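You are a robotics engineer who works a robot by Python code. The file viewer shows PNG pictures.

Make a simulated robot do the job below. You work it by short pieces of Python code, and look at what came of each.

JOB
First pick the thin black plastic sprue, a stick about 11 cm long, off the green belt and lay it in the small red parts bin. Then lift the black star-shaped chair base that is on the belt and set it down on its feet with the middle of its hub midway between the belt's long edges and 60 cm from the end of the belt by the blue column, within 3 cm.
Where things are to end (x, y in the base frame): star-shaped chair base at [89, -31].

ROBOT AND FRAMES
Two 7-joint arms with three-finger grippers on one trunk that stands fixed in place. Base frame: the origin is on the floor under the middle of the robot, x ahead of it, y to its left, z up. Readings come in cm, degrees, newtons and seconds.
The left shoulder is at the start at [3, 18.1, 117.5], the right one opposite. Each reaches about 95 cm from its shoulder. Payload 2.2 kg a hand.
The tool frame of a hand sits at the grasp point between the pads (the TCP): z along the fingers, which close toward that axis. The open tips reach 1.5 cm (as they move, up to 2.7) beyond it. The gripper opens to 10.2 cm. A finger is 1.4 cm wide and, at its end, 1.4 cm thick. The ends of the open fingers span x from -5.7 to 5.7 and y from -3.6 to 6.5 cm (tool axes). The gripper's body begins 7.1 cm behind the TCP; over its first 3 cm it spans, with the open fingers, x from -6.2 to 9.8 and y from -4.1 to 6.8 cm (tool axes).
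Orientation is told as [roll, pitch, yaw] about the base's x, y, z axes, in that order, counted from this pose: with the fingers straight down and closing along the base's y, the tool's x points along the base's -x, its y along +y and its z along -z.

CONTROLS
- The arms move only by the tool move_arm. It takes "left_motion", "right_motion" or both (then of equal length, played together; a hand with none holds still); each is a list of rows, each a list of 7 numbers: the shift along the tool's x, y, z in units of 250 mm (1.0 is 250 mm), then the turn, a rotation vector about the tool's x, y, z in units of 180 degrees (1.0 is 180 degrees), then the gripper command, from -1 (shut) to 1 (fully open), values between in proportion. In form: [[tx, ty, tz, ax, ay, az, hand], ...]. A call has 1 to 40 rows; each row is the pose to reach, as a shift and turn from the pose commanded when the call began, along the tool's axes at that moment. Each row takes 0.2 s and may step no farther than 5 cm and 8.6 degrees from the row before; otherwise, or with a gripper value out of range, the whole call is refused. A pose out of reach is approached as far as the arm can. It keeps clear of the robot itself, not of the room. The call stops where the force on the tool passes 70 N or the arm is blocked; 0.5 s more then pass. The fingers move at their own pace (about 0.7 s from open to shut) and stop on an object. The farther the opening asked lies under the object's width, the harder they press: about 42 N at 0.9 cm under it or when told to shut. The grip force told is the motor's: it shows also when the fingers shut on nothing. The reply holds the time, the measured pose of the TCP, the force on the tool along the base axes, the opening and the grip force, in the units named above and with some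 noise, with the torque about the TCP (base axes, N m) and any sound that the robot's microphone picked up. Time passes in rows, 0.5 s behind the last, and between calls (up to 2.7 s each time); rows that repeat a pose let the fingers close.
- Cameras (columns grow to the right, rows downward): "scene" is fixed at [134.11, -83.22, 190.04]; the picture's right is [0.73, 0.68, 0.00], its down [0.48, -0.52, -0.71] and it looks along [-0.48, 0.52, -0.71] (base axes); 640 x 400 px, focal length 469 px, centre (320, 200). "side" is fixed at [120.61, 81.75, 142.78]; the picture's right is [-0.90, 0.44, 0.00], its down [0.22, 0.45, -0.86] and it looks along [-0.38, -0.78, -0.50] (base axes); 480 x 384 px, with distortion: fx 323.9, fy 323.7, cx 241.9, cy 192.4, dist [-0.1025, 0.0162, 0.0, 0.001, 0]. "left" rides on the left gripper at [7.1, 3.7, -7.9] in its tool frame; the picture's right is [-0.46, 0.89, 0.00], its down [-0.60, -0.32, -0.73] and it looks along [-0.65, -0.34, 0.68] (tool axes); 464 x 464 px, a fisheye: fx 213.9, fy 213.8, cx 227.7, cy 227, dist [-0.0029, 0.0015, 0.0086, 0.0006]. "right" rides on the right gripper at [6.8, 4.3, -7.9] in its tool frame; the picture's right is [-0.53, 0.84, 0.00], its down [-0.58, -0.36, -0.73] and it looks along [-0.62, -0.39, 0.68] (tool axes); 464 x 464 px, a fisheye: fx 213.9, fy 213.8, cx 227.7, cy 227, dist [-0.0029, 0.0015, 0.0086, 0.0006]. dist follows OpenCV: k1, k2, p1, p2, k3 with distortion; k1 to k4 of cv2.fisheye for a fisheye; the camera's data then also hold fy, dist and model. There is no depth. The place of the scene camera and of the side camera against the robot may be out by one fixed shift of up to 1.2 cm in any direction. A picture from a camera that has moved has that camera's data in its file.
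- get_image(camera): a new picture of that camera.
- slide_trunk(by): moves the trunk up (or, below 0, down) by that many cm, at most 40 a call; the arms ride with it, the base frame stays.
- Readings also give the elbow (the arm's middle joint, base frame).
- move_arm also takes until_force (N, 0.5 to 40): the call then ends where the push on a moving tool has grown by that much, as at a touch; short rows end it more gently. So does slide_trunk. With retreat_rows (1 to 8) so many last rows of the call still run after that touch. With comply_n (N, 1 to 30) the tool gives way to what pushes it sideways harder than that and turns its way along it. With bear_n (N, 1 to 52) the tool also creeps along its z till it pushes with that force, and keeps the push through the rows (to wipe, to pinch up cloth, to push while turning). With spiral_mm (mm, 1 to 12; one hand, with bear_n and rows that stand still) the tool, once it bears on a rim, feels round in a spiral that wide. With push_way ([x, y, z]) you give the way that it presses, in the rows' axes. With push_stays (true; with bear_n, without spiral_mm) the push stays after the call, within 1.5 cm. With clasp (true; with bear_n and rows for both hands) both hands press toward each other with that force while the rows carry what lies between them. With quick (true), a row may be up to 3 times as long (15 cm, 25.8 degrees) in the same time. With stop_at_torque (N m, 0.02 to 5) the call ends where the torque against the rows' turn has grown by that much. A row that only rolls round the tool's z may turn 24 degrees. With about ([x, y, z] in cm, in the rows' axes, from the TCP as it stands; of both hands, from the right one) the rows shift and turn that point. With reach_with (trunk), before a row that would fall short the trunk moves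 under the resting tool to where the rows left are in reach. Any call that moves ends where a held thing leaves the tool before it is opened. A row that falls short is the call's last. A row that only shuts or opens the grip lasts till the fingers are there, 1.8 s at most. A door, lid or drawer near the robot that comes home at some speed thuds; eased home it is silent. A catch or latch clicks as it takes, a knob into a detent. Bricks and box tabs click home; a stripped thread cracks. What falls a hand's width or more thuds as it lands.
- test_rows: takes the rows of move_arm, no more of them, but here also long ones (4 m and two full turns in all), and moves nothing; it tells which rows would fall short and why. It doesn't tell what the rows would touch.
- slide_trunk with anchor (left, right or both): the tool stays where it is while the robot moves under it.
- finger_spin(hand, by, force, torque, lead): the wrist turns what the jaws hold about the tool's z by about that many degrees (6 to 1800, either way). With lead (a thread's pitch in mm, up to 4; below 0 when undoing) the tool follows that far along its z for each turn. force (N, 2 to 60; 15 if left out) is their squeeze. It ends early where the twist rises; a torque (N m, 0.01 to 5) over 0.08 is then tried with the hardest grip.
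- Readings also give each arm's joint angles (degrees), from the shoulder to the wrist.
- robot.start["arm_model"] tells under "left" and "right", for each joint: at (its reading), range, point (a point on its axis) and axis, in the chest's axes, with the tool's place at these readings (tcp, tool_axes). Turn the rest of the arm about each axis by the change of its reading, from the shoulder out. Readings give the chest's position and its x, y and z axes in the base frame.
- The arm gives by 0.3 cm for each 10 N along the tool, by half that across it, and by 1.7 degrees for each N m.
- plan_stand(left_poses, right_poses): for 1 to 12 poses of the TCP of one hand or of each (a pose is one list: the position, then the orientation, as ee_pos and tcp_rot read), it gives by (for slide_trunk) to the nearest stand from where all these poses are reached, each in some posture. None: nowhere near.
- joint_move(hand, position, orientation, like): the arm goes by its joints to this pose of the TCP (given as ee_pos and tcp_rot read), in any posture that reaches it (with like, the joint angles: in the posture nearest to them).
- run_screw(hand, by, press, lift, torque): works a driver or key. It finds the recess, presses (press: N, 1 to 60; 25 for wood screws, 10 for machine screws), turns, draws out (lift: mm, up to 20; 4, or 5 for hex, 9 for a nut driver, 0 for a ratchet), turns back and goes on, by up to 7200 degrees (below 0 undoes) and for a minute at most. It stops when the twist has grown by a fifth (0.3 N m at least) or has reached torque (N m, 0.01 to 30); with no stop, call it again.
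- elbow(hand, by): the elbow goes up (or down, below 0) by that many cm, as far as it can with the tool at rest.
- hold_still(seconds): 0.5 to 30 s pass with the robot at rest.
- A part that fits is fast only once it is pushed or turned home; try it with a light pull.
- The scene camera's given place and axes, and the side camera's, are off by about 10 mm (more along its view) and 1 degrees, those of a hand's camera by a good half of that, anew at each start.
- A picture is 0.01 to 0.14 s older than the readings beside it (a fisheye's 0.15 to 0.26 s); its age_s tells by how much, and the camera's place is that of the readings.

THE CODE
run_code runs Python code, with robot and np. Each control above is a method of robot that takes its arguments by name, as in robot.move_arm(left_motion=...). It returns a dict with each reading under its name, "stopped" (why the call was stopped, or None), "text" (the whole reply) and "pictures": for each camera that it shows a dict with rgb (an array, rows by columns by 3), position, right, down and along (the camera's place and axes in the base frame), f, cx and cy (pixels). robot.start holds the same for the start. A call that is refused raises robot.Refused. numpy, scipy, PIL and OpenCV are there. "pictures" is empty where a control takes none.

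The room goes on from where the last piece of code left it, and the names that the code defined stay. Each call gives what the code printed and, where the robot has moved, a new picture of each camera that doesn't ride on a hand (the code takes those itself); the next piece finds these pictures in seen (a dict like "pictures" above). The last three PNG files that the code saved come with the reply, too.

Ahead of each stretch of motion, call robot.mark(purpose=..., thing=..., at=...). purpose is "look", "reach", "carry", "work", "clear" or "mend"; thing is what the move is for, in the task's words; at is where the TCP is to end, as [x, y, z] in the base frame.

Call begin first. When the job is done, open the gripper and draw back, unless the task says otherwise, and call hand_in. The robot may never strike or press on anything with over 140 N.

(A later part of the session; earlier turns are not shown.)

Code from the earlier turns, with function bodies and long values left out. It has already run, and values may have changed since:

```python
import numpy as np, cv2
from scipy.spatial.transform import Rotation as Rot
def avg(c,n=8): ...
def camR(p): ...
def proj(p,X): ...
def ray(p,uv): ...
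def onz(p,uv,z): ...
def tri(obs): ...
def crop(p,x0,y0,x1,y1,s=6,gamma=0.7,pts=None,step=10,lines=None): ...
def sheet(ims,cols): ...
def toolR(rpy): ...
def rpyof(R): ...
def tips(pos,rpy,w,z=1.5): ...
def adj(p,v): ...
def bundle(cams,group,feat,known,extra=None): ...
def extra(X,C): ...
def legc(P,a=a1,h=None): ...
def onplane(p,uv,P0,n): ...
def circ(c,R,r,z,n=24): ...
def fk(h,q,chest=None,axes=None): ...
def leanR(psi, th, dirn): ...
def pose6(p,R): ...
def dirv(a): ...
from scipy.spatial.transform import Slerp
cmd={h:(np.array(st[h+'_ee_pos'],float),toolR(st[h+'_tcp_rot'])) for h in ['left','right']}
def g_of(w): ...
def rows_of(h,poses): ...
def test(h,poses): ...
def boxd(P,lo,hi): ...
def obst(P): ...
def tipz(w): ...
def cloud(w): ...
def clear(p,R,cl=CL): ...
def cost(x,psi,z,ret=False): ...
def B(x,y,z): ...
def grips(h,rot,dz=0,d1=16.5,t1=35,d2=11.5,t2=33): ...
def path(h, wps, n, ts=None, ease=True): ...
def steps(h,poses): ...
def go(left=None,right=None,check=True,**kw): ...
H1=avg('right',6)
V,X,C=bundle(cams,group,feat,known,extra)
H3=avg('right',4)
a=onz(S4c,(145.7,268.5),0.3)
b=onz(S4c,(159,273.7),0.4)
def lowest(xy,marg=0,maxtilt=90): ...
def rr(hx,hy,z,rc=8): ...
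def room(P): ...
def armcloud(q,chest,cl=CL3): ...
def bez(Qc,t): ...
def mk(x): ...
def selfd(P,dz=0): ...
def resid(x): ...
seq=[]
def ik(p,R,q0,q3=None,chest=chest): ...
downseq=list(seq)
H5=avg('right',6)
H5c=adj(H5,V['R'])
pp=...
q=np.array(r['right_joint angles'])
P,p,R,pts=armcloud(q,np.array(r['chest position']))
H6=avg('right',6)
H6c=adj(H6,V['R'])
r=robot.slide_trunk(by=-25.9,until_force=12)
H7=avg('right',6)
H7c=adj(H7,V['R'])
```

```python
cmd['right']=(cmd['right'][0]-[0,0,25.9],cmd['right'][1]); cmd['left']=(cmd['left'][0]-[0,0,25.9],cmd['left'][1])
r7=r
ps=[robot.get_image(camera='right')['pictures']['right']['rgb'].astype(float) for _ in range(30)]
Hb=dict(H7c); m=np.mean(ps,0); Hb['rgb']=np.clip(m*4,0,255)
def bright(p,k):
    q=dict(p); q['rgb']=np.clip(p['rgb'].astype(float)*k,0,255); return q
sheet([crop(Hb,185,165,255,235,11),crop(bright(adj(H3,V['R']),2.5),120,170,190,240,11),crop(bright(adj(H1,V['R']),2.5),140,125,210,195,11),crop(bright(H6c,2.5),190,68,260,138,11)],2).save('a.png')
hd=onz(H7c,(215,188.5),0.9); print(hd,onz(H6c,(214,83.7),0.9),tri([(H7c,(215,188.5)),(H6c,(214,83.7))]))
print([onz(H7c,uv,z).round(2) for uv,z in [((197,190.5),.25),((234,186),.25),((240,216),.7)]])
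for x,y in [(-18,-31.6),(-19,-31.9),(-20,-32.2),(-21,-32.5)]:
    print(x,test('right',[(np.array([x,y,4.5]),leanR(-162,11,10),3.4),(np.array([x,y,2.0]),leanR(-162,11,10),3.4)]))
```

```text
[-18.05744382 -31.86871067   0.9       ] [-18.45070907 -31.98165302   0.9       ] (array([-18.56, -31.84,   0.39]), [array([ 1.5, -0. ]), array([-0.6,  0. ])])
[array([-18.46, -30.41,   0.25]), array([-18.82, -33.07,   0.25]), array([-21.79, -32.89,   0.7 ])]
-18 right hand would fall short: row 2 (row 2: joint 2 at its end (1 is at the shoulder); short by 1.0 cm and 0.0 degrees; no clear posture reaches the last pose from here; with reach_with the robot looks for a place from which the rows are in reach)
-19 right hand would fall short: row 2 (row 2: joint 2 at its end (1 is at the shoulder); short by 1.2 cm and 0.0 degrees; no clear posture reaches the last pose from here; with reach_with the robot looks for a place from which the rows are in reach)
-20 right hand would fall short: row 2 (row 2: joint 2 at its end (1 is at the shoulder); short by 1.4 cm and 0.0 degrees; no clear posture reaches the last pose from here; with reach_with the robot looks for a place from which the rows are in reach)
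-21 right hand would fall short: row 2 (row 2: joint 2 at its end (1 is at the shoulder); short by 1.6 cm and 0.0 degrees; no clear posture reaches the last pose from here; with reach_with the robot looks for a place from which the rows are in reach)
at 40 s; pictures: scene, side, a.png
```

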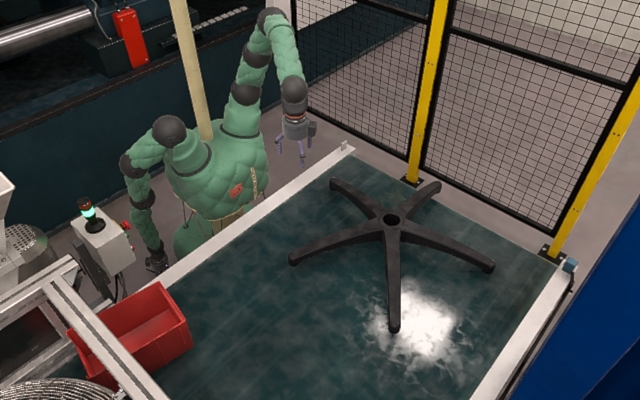

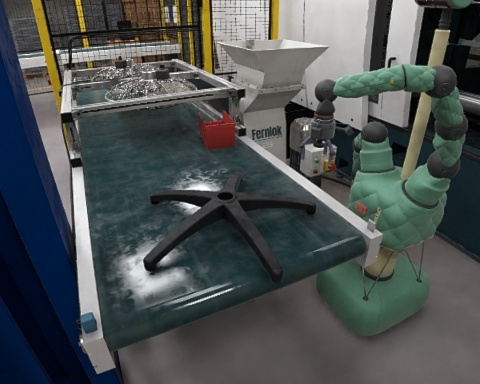

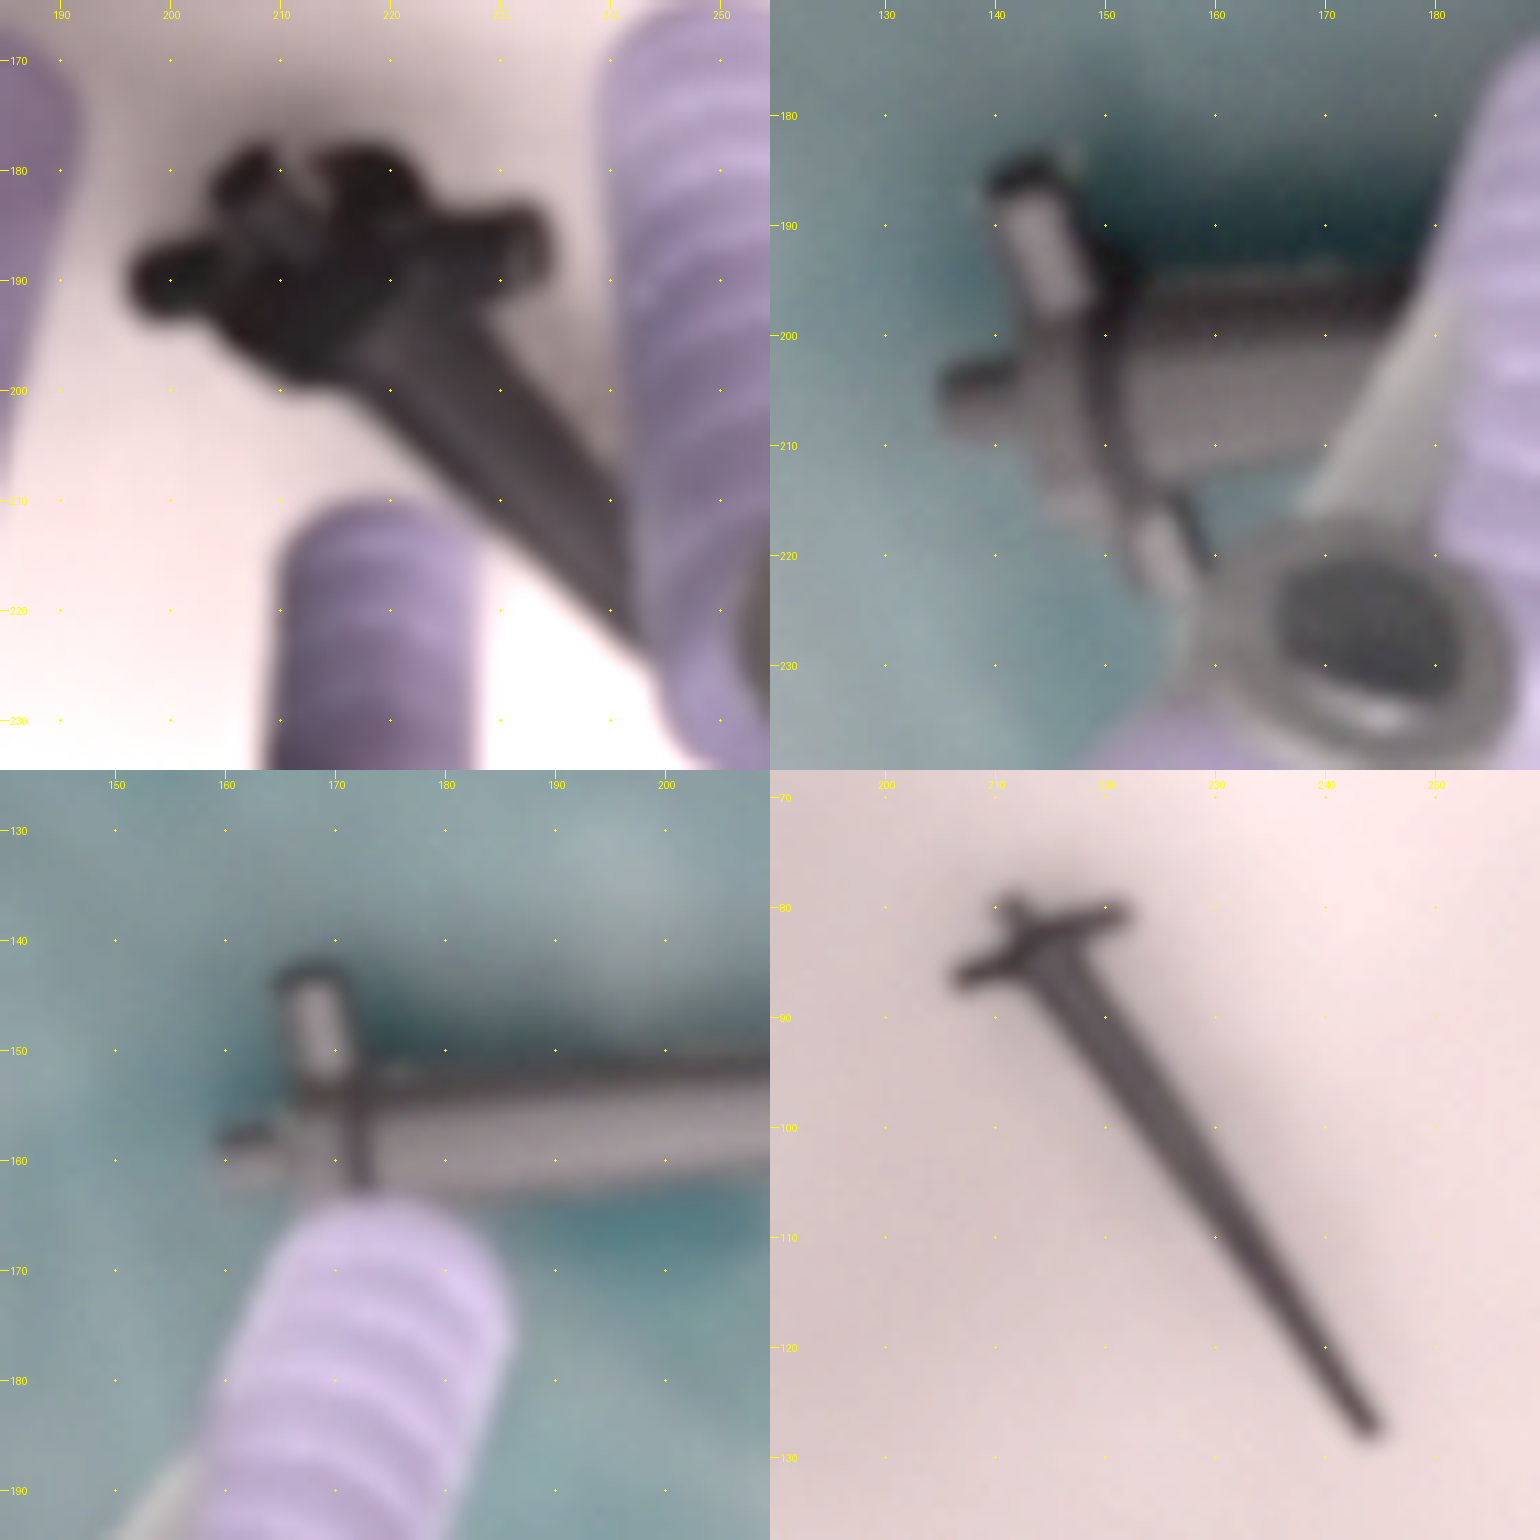

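```python
cmd['right']=(np.array([-17.0,-32.13,4.58]),toolR([-1.2,-8.15,-161.8]))
def attips(t,R,w): return (np.array(t,float)-tipz(w)*R[:,2],R,w)
Rc_=leanR(-193,4.5,10)
pp=path('right',[attips([-18.55,-31.97,1.7],Rc_,3.9)],7); print(steps('right',pp))
r=go(right=pp)
H8=avg('right',16); H8c=adj(H8,V['R'])
print(tri([(H7c,(215,188.5)),(H6c,(214,83.7))]))
cand=[onz(H7c,(215,188.5),z) for z in [0.2,0.5,0.8,1.1]]
T=tips(r['right_ee_pos'],r['right_tcp_rot'],r['right_width'],tipz(r['right_width'])); print(np.round(T,2))
crop(bright(H8c,2.5),160,140,290,260,10,pts=cand+T,lines=[circ(np.r_[t[:2],0.7],np.eye(3),.7,0) for t in T]).save('a.png')
```

```text
(np.float64(0.31), np.float64(7.07))
clock: 41.9
left_ee_pos: [49.49, -0.74, 96.35]
left_tcp_rot: [0.0, 0.1, -0.1]
left_wrist_force: [-0.4, 0.4, 0.2]
left_ft_torque: [0.0, 0.0, 0.01]
left_width: 10.0
left_finger_force: 0.1
left_joint angles: [-30.2, 24.4, 7.5, 83.3, -17.8, 76.0, 36.2]
left_elbow: [21.07, 18.85, 124.38]
right_ee_pos: [-18.3, -31.95, 4.45]
right_tcp_rot: [1.7, -4.3, 166.8]
right_wrist_force: [0.5, -0.4, 0.1]
right_ft_torque: [0.01, -0.01, 0.03]
right_width: 3.58
right_finger_force: 0.1
right_joint angles: [119.4, 116.1, 11.4, 41.2, -33.4, -11.1, 108.5]
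right_elbow: [-11.25, -34.3, 61.51]
right joints allow a turn about the tool's z of: [70.0, -80.0]
trunk travel left (down, up): [0.0, 54.0]
chest position: [0.14, -0.07, 91.49]
chest axes: [[1.0, 0.0, -0.001], [0.0, 1.0, 0.0011], [0.001, -0.0011, 1.0]]
(array([-18.56, -31.84,   0.39]), [array([ 1.5, -0. ]), array([-0.6,  0. ])])
[[-19.08 -34.41   1.8 ]
 [-20.33 -30.28   1.85]
 [-16.14 -31.26   1.52]]
at 42 s; pictures: scene, side, a.png
```

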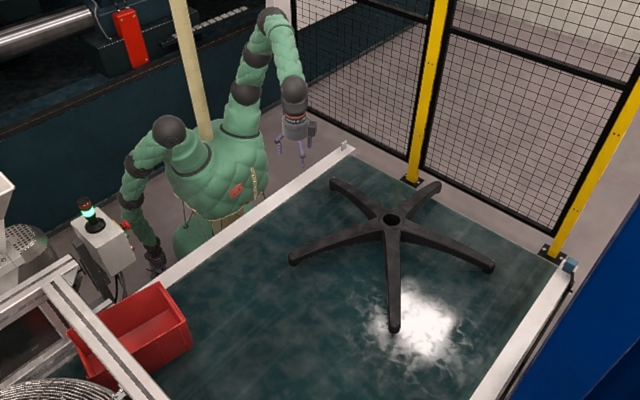

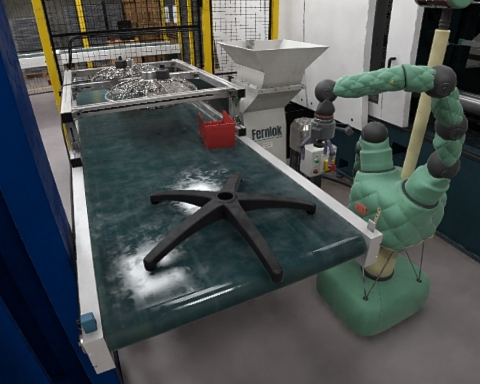

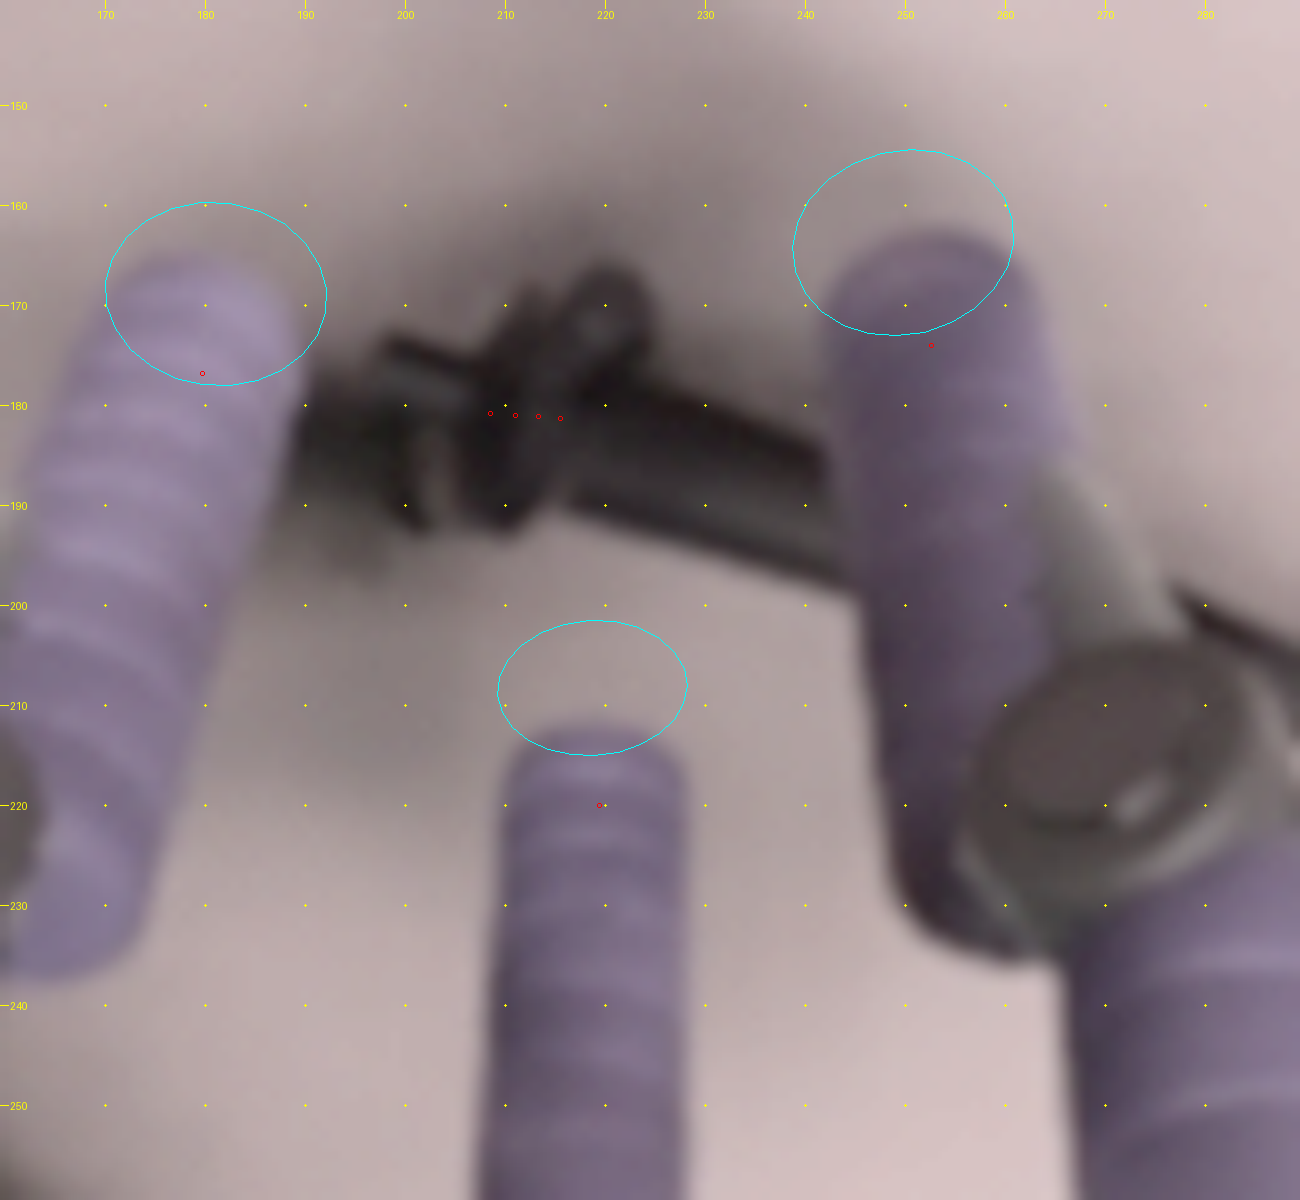

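```python
c0=np.array([-18.5,-31.97,0])
pp=[attips(c0+[0,0,z],Rc_,w) for z,w in [(1.3,3.9),(0.9,3.9),(0.6,3.9),(0.4,3.9),(0.3,3.9),(0.3,3.1),(0.3,2.4)]]
r=go(right=pp,until_force=6)
H9=avg('right',16); H9c=adj(H9,V['R'])
T=tips(r['right_ee_pos'],r['right_tcp_rot'],r['right_width'],tipz(r['right_width'])); print(np.round(T,2))
crop(bright(H9c,2.5),160,140,290,260,8,pts=cand[2:3]+T).save('a.png')
```

```text
clock: 44.4
left_ee_pos: [49.49, -0.74, 96.35]
left_tcp_rot: [0.0, 0.1, -0.1]
left_wrist_force: [0.0, -0.3, -0.6]
left_ft_torque: [0.0, -0.02, -0.01]
left_width: 10.0
left_finger_force: 0.1
left_joint angles: [-30.3, 24.4, 7.4, 83.2, -17.8, 76.1, 36.2]
left_elbow: [20.98, 18.81, 124.59]
right_ee_pos: [-18.37, -31.86, 2.95]
right_tcp_rot: [1.7, -4.5, 166.9]
right_wrist_force: [0.7, 0.2, 0.3]
right_ft_torque: [0.0, 0.0, 0.02]
right_width: 2.19
right_finger_force: 0.0
right_joint angles: [119.0, 117.9, 21.3, 22.8, -66.4, -6.3, 142.1]
right_elbow: [-9.45, -30.63, 59.87]
right joints allow a turn about the tool's z of: [40.0, -80.0]
trunk travel left (down, up): [0.0, 54.0]
chest position: [0.19, -0.07, 91.38]
chest axes: [[1.0, 0.0, -0.001], [0.0, 1.0, 0.0011], [0.001, -0.0011, 1.0]]
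[[-19.   -33.64   0.27]
 [-19.91 -30.67   0.31]
 [-16.89 -31.37   0.07]]
at 44 s; pictures: scene, side, a.png
```

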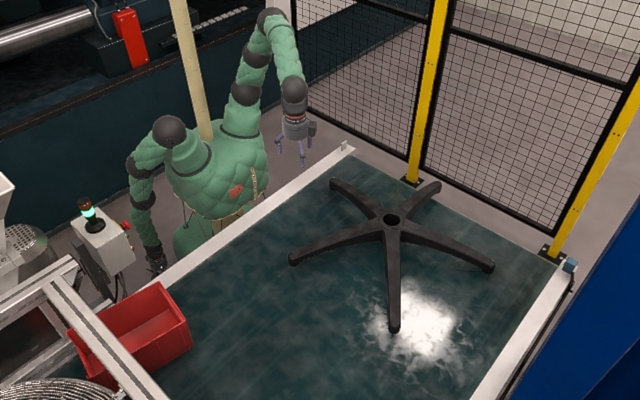

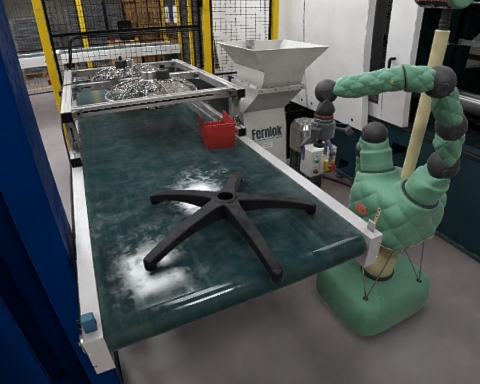

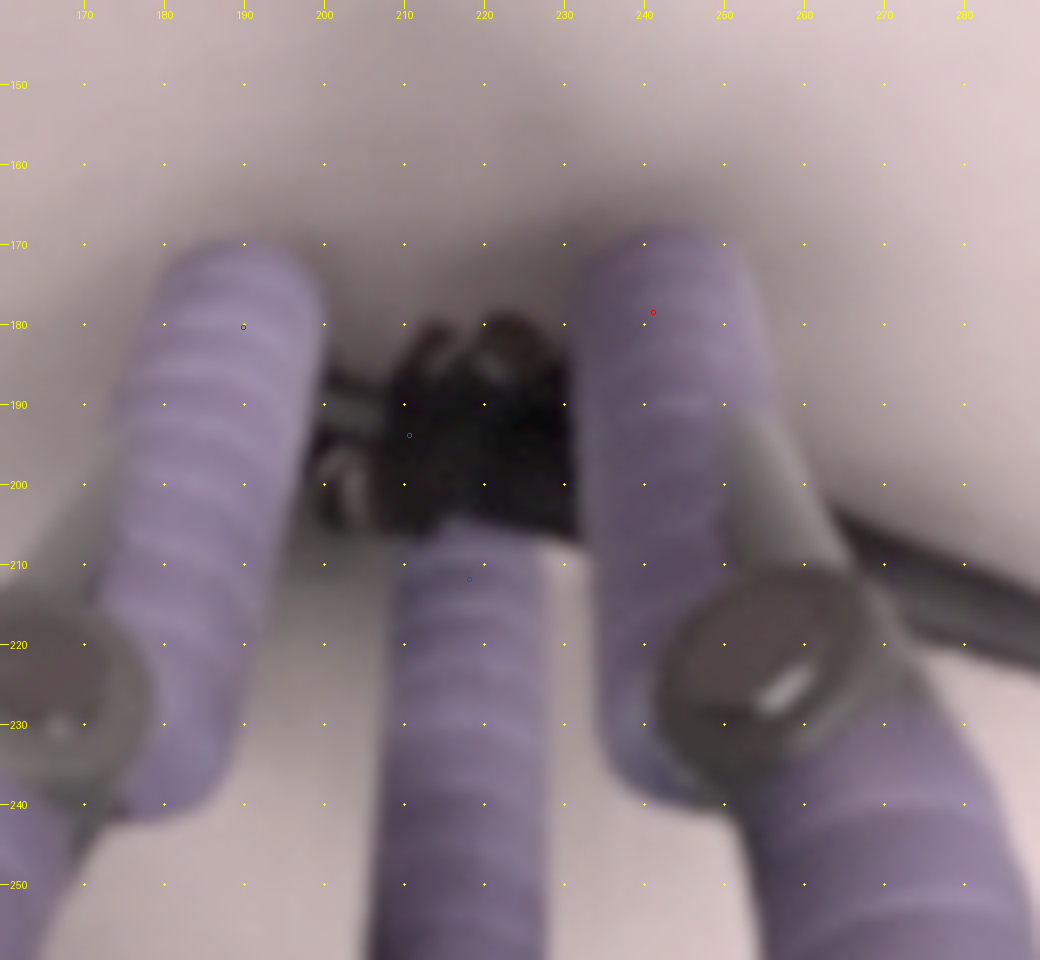

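```python
pp=[attips([-18.4,-31.95,0.3],Rc_,2.1)]
for s in [0.04,0.11,0.2,0.31,0.43,0.55,0.67,0.78,0.88,0.95,1.0]:
    pp.append(attips(np.array([-18.5,-31.97,0.3])*(1-s)+np.array([-6.3,-30.9,0.3])*s,leanR(-193-6*s,4.5-2*s,10),2.1))
r=go(right=pp)
H10=avg('right',16); H10c=adj(H10,V['R'])
T=tips(r['right_ee_pos'],r['right_tcp_rot'],r['right_width'],tipz(r['right_width'])); print(np.round(T,2))
crop(bright(H10c,2),150,130,380,310,6,pts=T).save('a.png')
```

```text
clock: 47.4
left_ee_pos: [49.49, -0.74, 96.35]
left_tcp_rot: [0.0, 0.1, -0.1]
left_wrist_force: [0.7, -0.6, -0.3]
left_ft_torque: [-0.02, 0.0, 0.02]
left_width: 10.0
left_finger_force: 0.0
left_joint angles: [-30.3, 24.4, 7.4, 83.3, -17.8, 76.0, 36.3]
left_elbow: [21.04, 18.76, 124.48]
right_ee_pos: [-6.19, -30.51, 3.05]
right_tcp_rot: [1.3, -2.3, 161.1]
right_wrist_force: [-0.2, -0.2, -0.5]
right_ft_torque: [-0.02, -0.04, 0.0]
right_width: 1.88
right_finger_force: 0.1
right_joint angles: [103.4, 110.8, 45.8, 6.7, -28.6, -4.6, 124.7]
right_elbow: [-2.09, -28.71, 60.71]
right joints allow a turn about the tool's z of: [60.0, -80.0]
trunk travel left (down, up): [0.0, 54.0]
chest position: [0.23, -0.07, 91.42]
chest axes: [[1.0, 0.0, -0.0014], [0.0, 1.0, 0.0011], [0.0014, -0.0011, 1.0]]
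[[ -6.84 -32.08   0.36]
 [ -7.39 -29.3    0.36]
 [ -4.71 -30.22   0.24]]
at 48 s; pictures: scene, side, a.png
```

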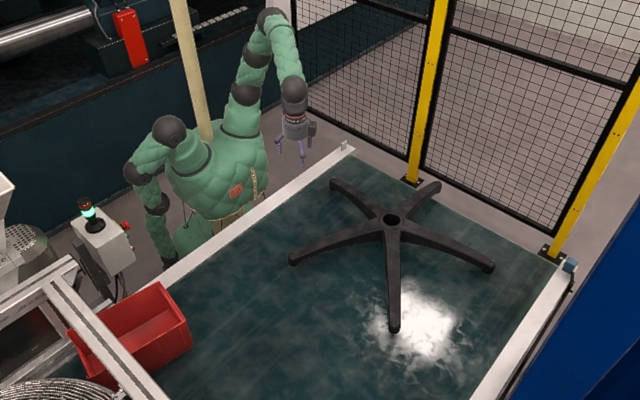

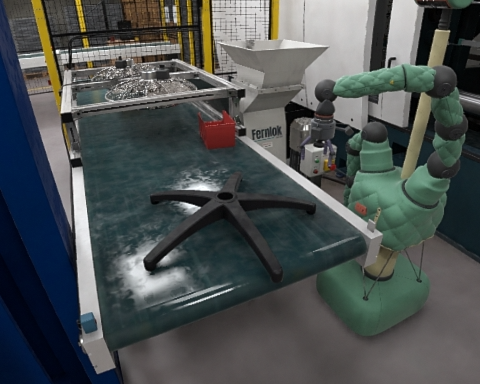

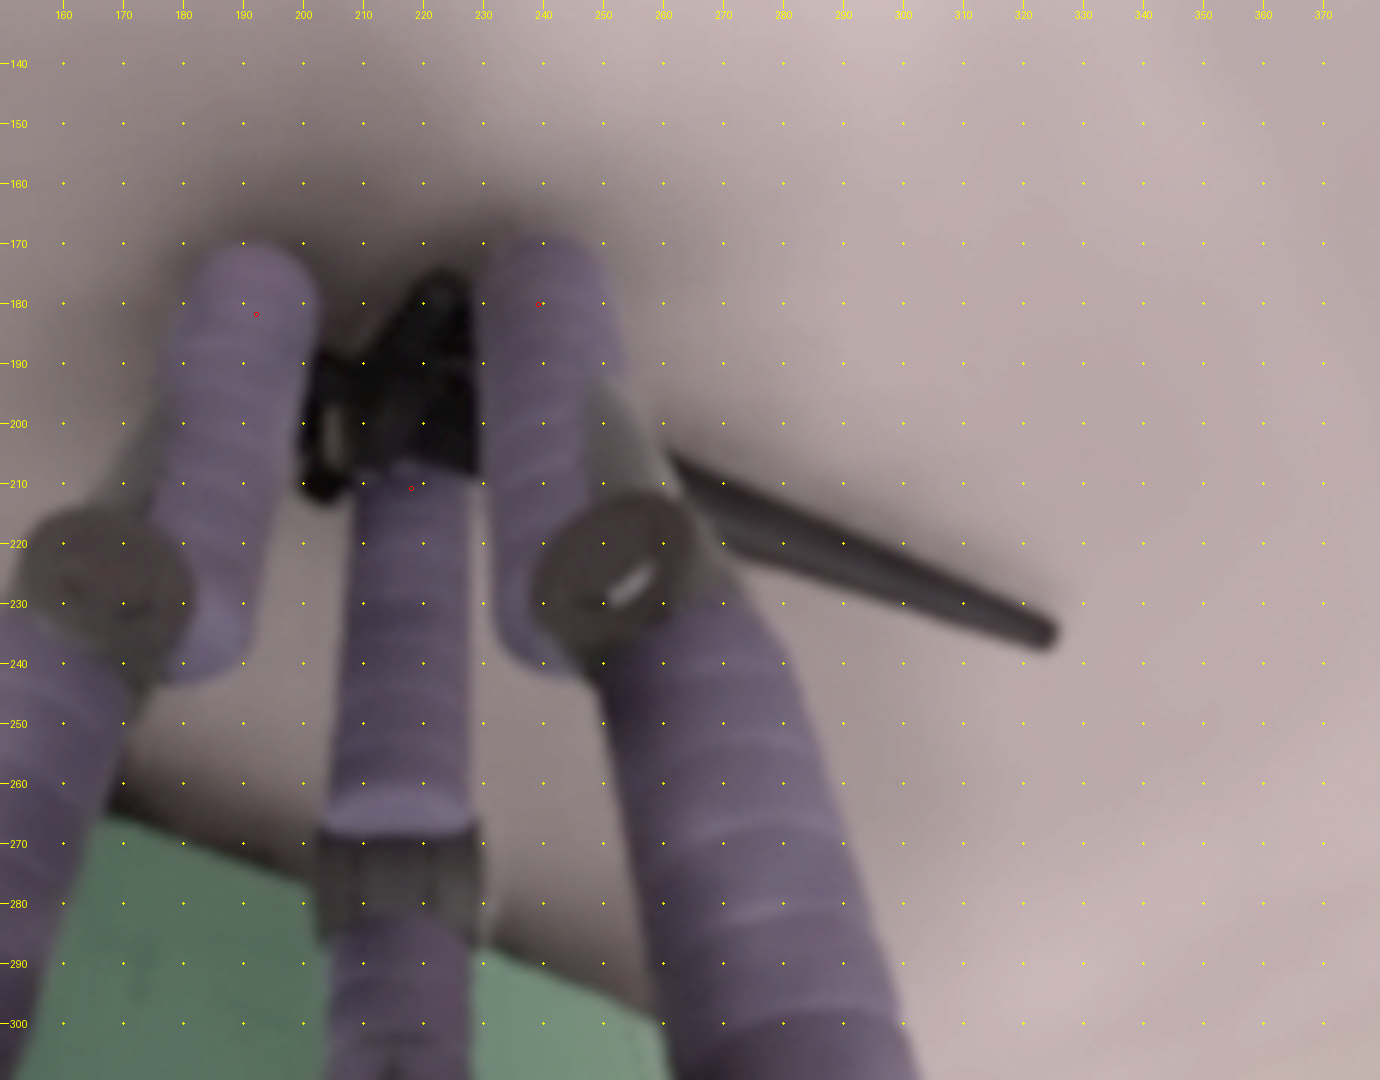

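```python
hd=onz(H10c,(213.5,195),0.78); tp=onz(H10c,(324.5,235.3),0.22); u=(hd-tp); u[2]=0; print(hd,tp,np.linalg.norm(u)); u/=np.linalg.norm(u); ang=np.degrees(np.arctan2(u[1],u[0])); print(ang)
nrm=np.array([-u[1],u[0],0])
gc=hd-3.3*u-0.38*nrm; gc[2]=0
Rg2=leanR(ang-240,0,0)
c1=np.array([-6.3,-30.9,0]); R1_=cmd['right'][1]
pp=[attips(c1+[0,0,0.35],R1_,3.2),attips(c1+[-.1,0,0.5],R1_,3.2),attips(c1+[-.2,0,1.2],R1_,3.2)]
sl_=Slerp([0,1],Rot.from_matrix([R1_,Rg2]))
for s,z in [(0.08,2.0),(0.25,2.4),(0.47,2.4),(0.7,2.3),(0.88,2.1),(1,1.8)]:
    pp.append(attips(c1*(1-s)+gc*s+[0,0,z],sl_(s).as_matrix(),3.2))
print(steps('right',pp))
r=go(right=pp)
H11=avg('right',16); H11c=adj(H11,V['R'])
T=tips(r['right_ee_pos'],r['right_tcp_rot'],r['right_width'],tipz(r['right_width'])); print(np.round(T,2))
crop(bright(H11c,2),130,120,360,280,6,pts=T+[hd,tp],lines=[circ(np.r_[t[:2],0.65],np.eye(3),.7,0) for t in T]).save('a.png')
```

```text
[ -6.10656568 -30.51175718   0.78      ] [-16.50456204 -32.47540451   0.22      ] 10.581788084276205
10.694283325047543
(np.float64(0.8), np.float64(6.99))
clock: 50.4
left_ee_pos: [49.49, -0.74, 96.35]
left_tcp_rot: [0.0, 0.1, -0.1]
left_wrist_force: [0.3, 0.0, 0.1]
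left_ft_torque: [-0.01, 0.0, 0.0]
left_width: 10.0
left_finger_force: 0.0
left_joint angles: [-30.3, 24.4, 7.5, 83.3, -17.8, 76.0, 36.2]
left_elbow: [21.04, 18.76, 124.48]
right_ee_pos: [-9.21, -31.4, 4.43]
right_tcp_rot: [0.1, 0.1, 130.6]
right_wrist_force: [-0.6, 0.2, -0.3]
right_ft_torque: [-0.01, -0.04, 0.01]
right_width: 3.0
right_finger_force: 0.1
right_joint angles: [109.7, 107.8, 29.6, 34.1, -32.3, -12.6, 152.5]
right_elbow: [-6.13, -34.92, 61.75]
right joints allow a turn about the tool's z of: [20.0, -120.0]
trunk travel left (down, up): [0.0, 54.0]
chest position: [0.14, -0.15, 91.4]
chest axes: [[1.0, 0.0, -0.0013], [0.0, 1.0, 0.0012], [0.0013, -0.0012, 1.0]]
[[-10.88 -32.84   1.68]
 [ -9.62 -29.24   1.68]
 [ -7.14 -32.14   1.68]]
at 50 s; pictures: scene, side, a.png
```

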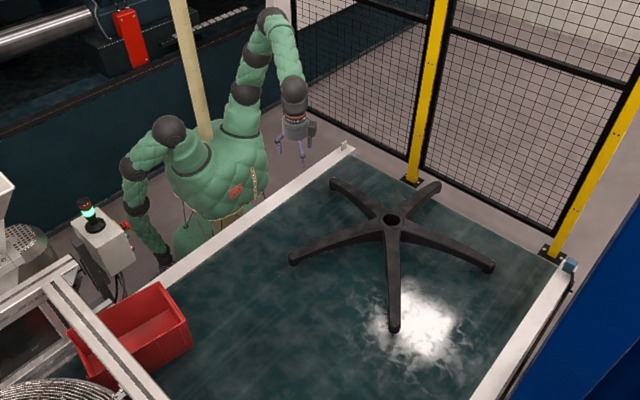

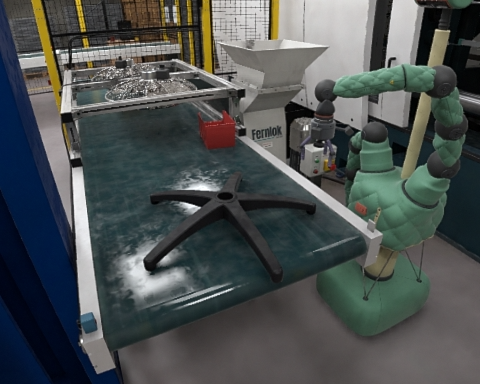

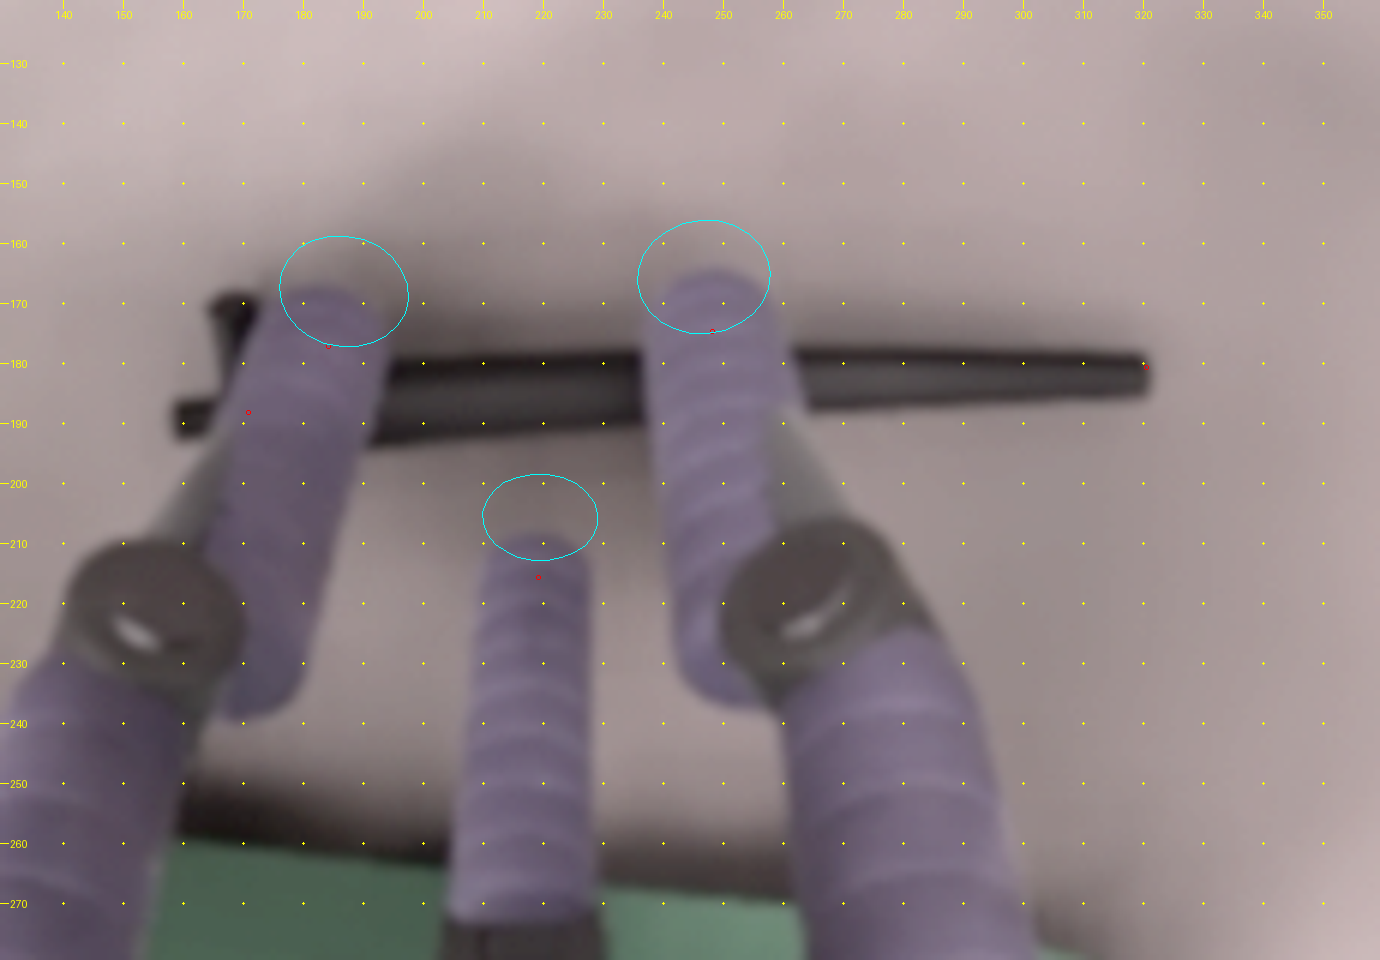

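```python
gc2=gc-0.15*u-0.15*nrm
pp=[attips(gc2+[0,0,z],Rg2,3.2) for z in [1.4,1.0,0.65,0.4,0.25,0.15,0.07,0.0,-0.07,-0.14,-0.21,-0.28,-0.35,-0.42]]
r=go(right=pp,until_force=3)
H12=avg('right',16); H12c=adj(H12,V['R'])
T=tips(r['right_ee_pos'],r['right_tcp_rot'],r['right_width'],tipz(r['right_width'])); print(np.round(T,2))
crop(bright(H12c,2),130,120,360,280,6,pts=T+[hd,tp],lines=[circ(np.r_[t[:2],0.65],np.eye(3),.7,0) for t in T]).save('a.png')
```

```text
clock: 53.1
left_ee_pos: [49.49, -0.75, 96.35]
left_tcp_rot: [0.0, 0.1, -0.1]
left_wrist_force: [0.4, -0.6, 0.5]
left_ft_torque: [0.03, 0.02, -0.04]
left_width: 10.0
left_finger_force: 0.1
left_joint angles: [-30.3, 24.4, 7.5, 83.3, -17.8, 76.0, 36.2]
left_elbow: [21.04, 18.76, 124.48]
right_ee_pos: [-9.38, -31.53, 2.66]
right_tcp_rot: [0.1, 0.1, 130.7]
right_wrist_force: [-0.2, -0.4, 1.4]
right_ft_torque: [-0.01, 0.0, 0.0]
right_width: 3.0
right_finger_force: 0.1
right_joint angles: [109.3, 115.0, 20.7, 33.8, -37.3, -10.9, 157.9]
right_elbow: [-6.13, -33.77, 60.42]
right joints allow a turn about the tool's z of: [20.0, -120.0]
trunk travel left (down, up): [-0.1, 53.9]
chest position: [0.14, -0.14, 91.4]
chest axes: [[1.0, 0.0, -0.0013], [0.0, 1.0, 0.0011], [0.0013, -0.0011, 1.0]]
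stopped in row 11 (right hand): the force on the tool changed by as much as was asked; the commanded pose now lies on the row's line, as far along as the tool got
[[-11.05 -32.97  -0.09]
 [ -9.79 -29.38  -0.09]
 [ -7.3  -32.26  -0.09]]
at 53 s; pictures: scene, side, a.png
```

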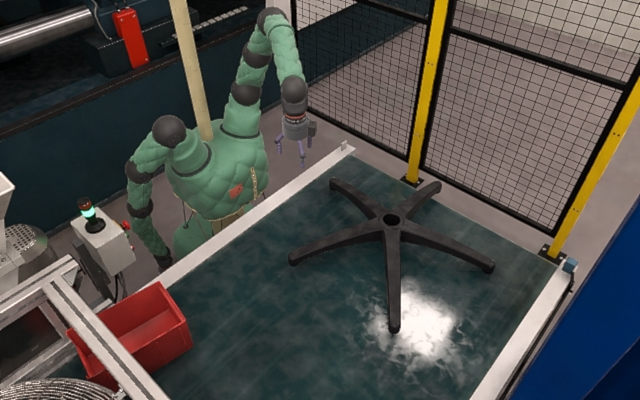

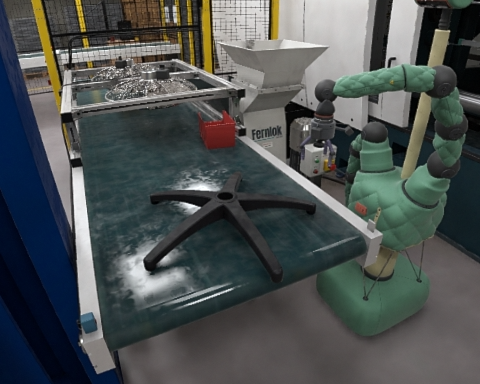

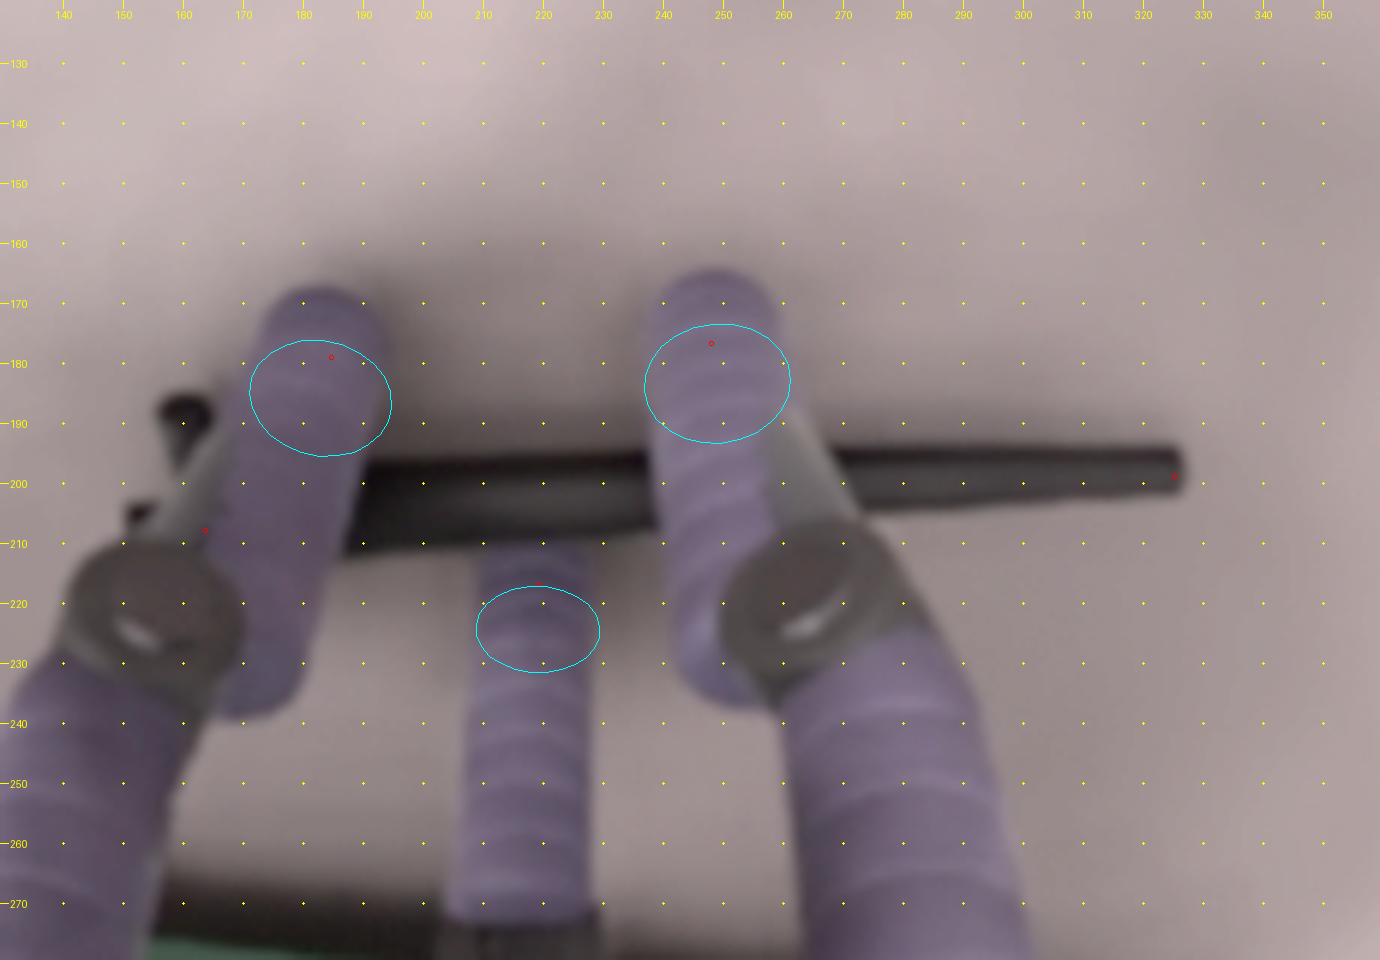

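```python
cmd['right']=(np.r_[gc2[:2],2.66],Rg2)
r=go(right=[(cmd['right'][0],Rg2,w) for w in [2.2,1.45]])
H13=avg('right',16); H13c=adj(H13,V['R'])
crop(bright(H13c,2),130,140,360,260,6).save('a.png')
r13=r
```

```text
clock: 54.3
left_ee_pos: [49.49, -0.74, 96.35]
left_tcp_rot: [0.0, 0.1, -0.1]
left_wrist_force: [-0.2, 0.1, 0.4]
left_mean force: [-0.11, 0.2, 0.19]
left_ft_torque: [-0.01, 0.0, 0.0]
left_width: 10.0
left_finger_force: 0.1
left_joint angles: [-30.3, 24.4, 7.5, 83.3, -17.8, 76.0, 36.2]
left_elbow: [21.04, 18.76, 124.48]
right_ee_pos: [-9.37, -31.53, 2.63]
right_tcp_rot: [0.2, -0.1, 130.7]
right_wrist_force: [0.1, -0.3, 0.9]
right_mean force: [0.22, -0.02, 0.56]
right_ft_torque: [-0.01, -0.01, 0.01]
right_width: 1.44
right_finger_force: 11.0
right_joint angles: [109.3, 115.1, 20.6, 33.7, -37.2, -10.6, 157.9]
right_elbow: [-5.82, -33.97, 60.21]
right joints allow a turn about the tool's z of: [20.0, -120.0]
trunk travel left (down, up): [-0.1, 53.9]
chest position: [0.14, -0.14, 91.4]
chest axes: [[1.0, 0.0, -0.0013], [0.0, 1.0, 0.0011], [0.0013, -0.0011, 1.0]]
at 54 s; pictures: scene, side, a.png
```

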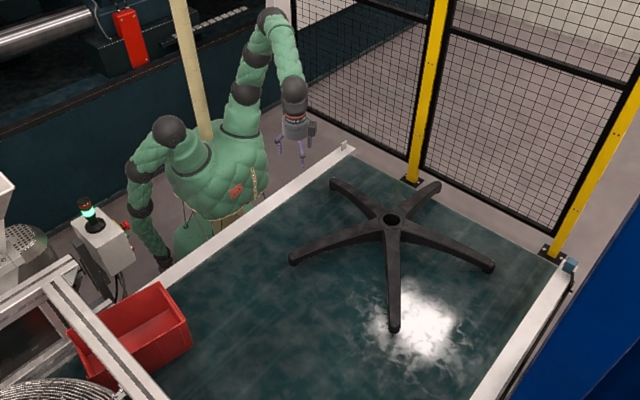

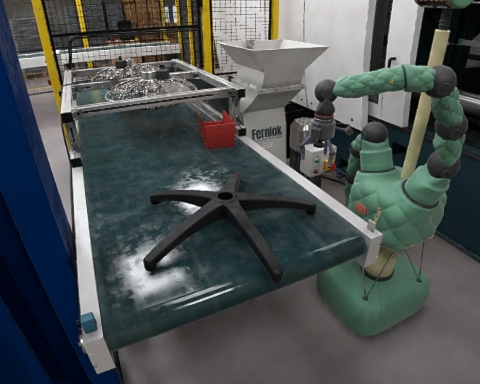

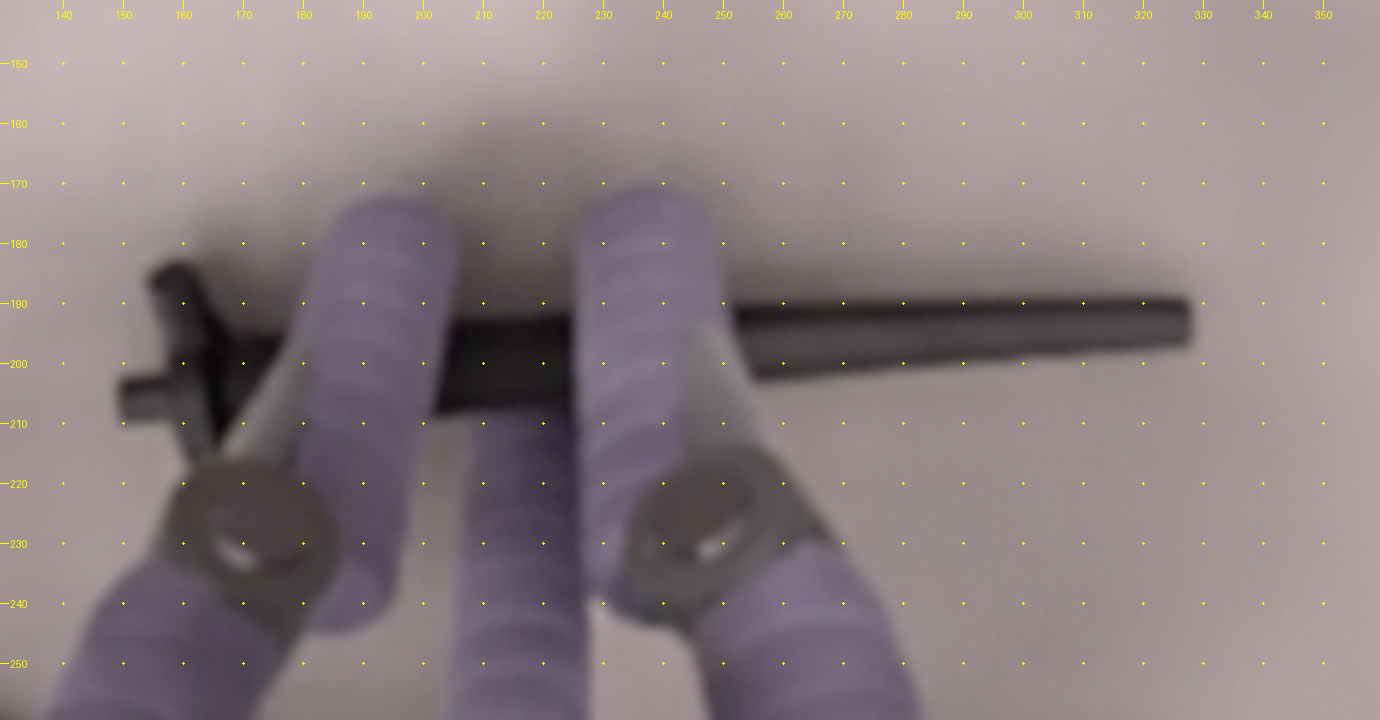

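```python
def sprue_rows(p):
    g=p['rgb'].astype(float).mean(2); out=[]
    for x0,x1,y0,y1 in [(151,155,195,216),(260,270,183,210),(310,322,182,204)]:
        pr=g[y0:y1,x0:x1].mean(1); d=np.abs(np.diff(pr)); m=len(d)//2; e=[]
        for lo,hi in [(0,m),(m,len(d))]:
            k=lo+np.argmax(d[lo:hi]); ks=np.arange(max(k-1,0),min(k+2,len(d))); e.append(round(float(y0+.5+(ks*d[ks]).sum()/d[ks].sum()),2))
        out.append(e)
    return out
print(sprue_rows(H13))
def slide(by,**kw):
    r=robot.slide_trunk(by=by,**kw)
    for h in cmd: cmd[h]=(cmd[h][0]+[0,0,by],cmd[h][1])
    return r
def brief(r): print({k:r[k] for k in r if k in ['clock','stopped','heard','right_ee_pos','right_tcp_rot','right_width','right_finger_force','right_joint angles','right_wrist_force','left_ee_pos']})
r=slide(1.5); brief(r); Ha=avg('right',12); print(sprue_rows(Ha))
r=robot.hold_still(seconds=3); brief(r); Hb_=avg('right',12); print(sprue_rows(Hb_))
sheet([crop(bright(p,2),130,160,360,240,6) for p in [H13,Ha,Hb_]],1).save('a.png')
```

```text
[[202.27, 210.32], [189.66, 202.65], [188.66, 198.47]]
{'stopped': None, 'clock': 55.4, 'left_ee_pos': [49.58, -0.68, 97.9], 'right_ee_pos': [-9.43, -31.61, 4.25], 'right_tcp_rot': [0.2, -0.1, 130.7], 'right_wrist_force': [-0.1, -0.2, -0.5], 'right_width': 1.44, 'right_finger_force': 10.7, 'right_joint angles': [109.2, 115.3, 20.3, 33.9, -37.0, -10.6, 157.7]}
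[[202.21, 210.32], [190.24, 202.63], [189.22, 198.44]]
{'stopped': None, 'clock': 58.4, 'left_ee_pos': [49.58, -0.68, 97.94], 'right_ee_pos': [-9.45, -31.6, 4.27], 'right_tcp_rot': [0.2, -0.1, 130.7], 'right_wrist_force': [-0.1, 0.1, 0.8], 'right_width': 1.44, 'right_finger_force': 10.7, 'right_joint angles': [109.3, 115.2, 20.4, 33.9, -37.0, -10.7, 157.7]}
[[202.22, 210.31], [189.73, 202.62], [189.23, 198.45]]
at 58 s; pictures: scene, side, a.png
```

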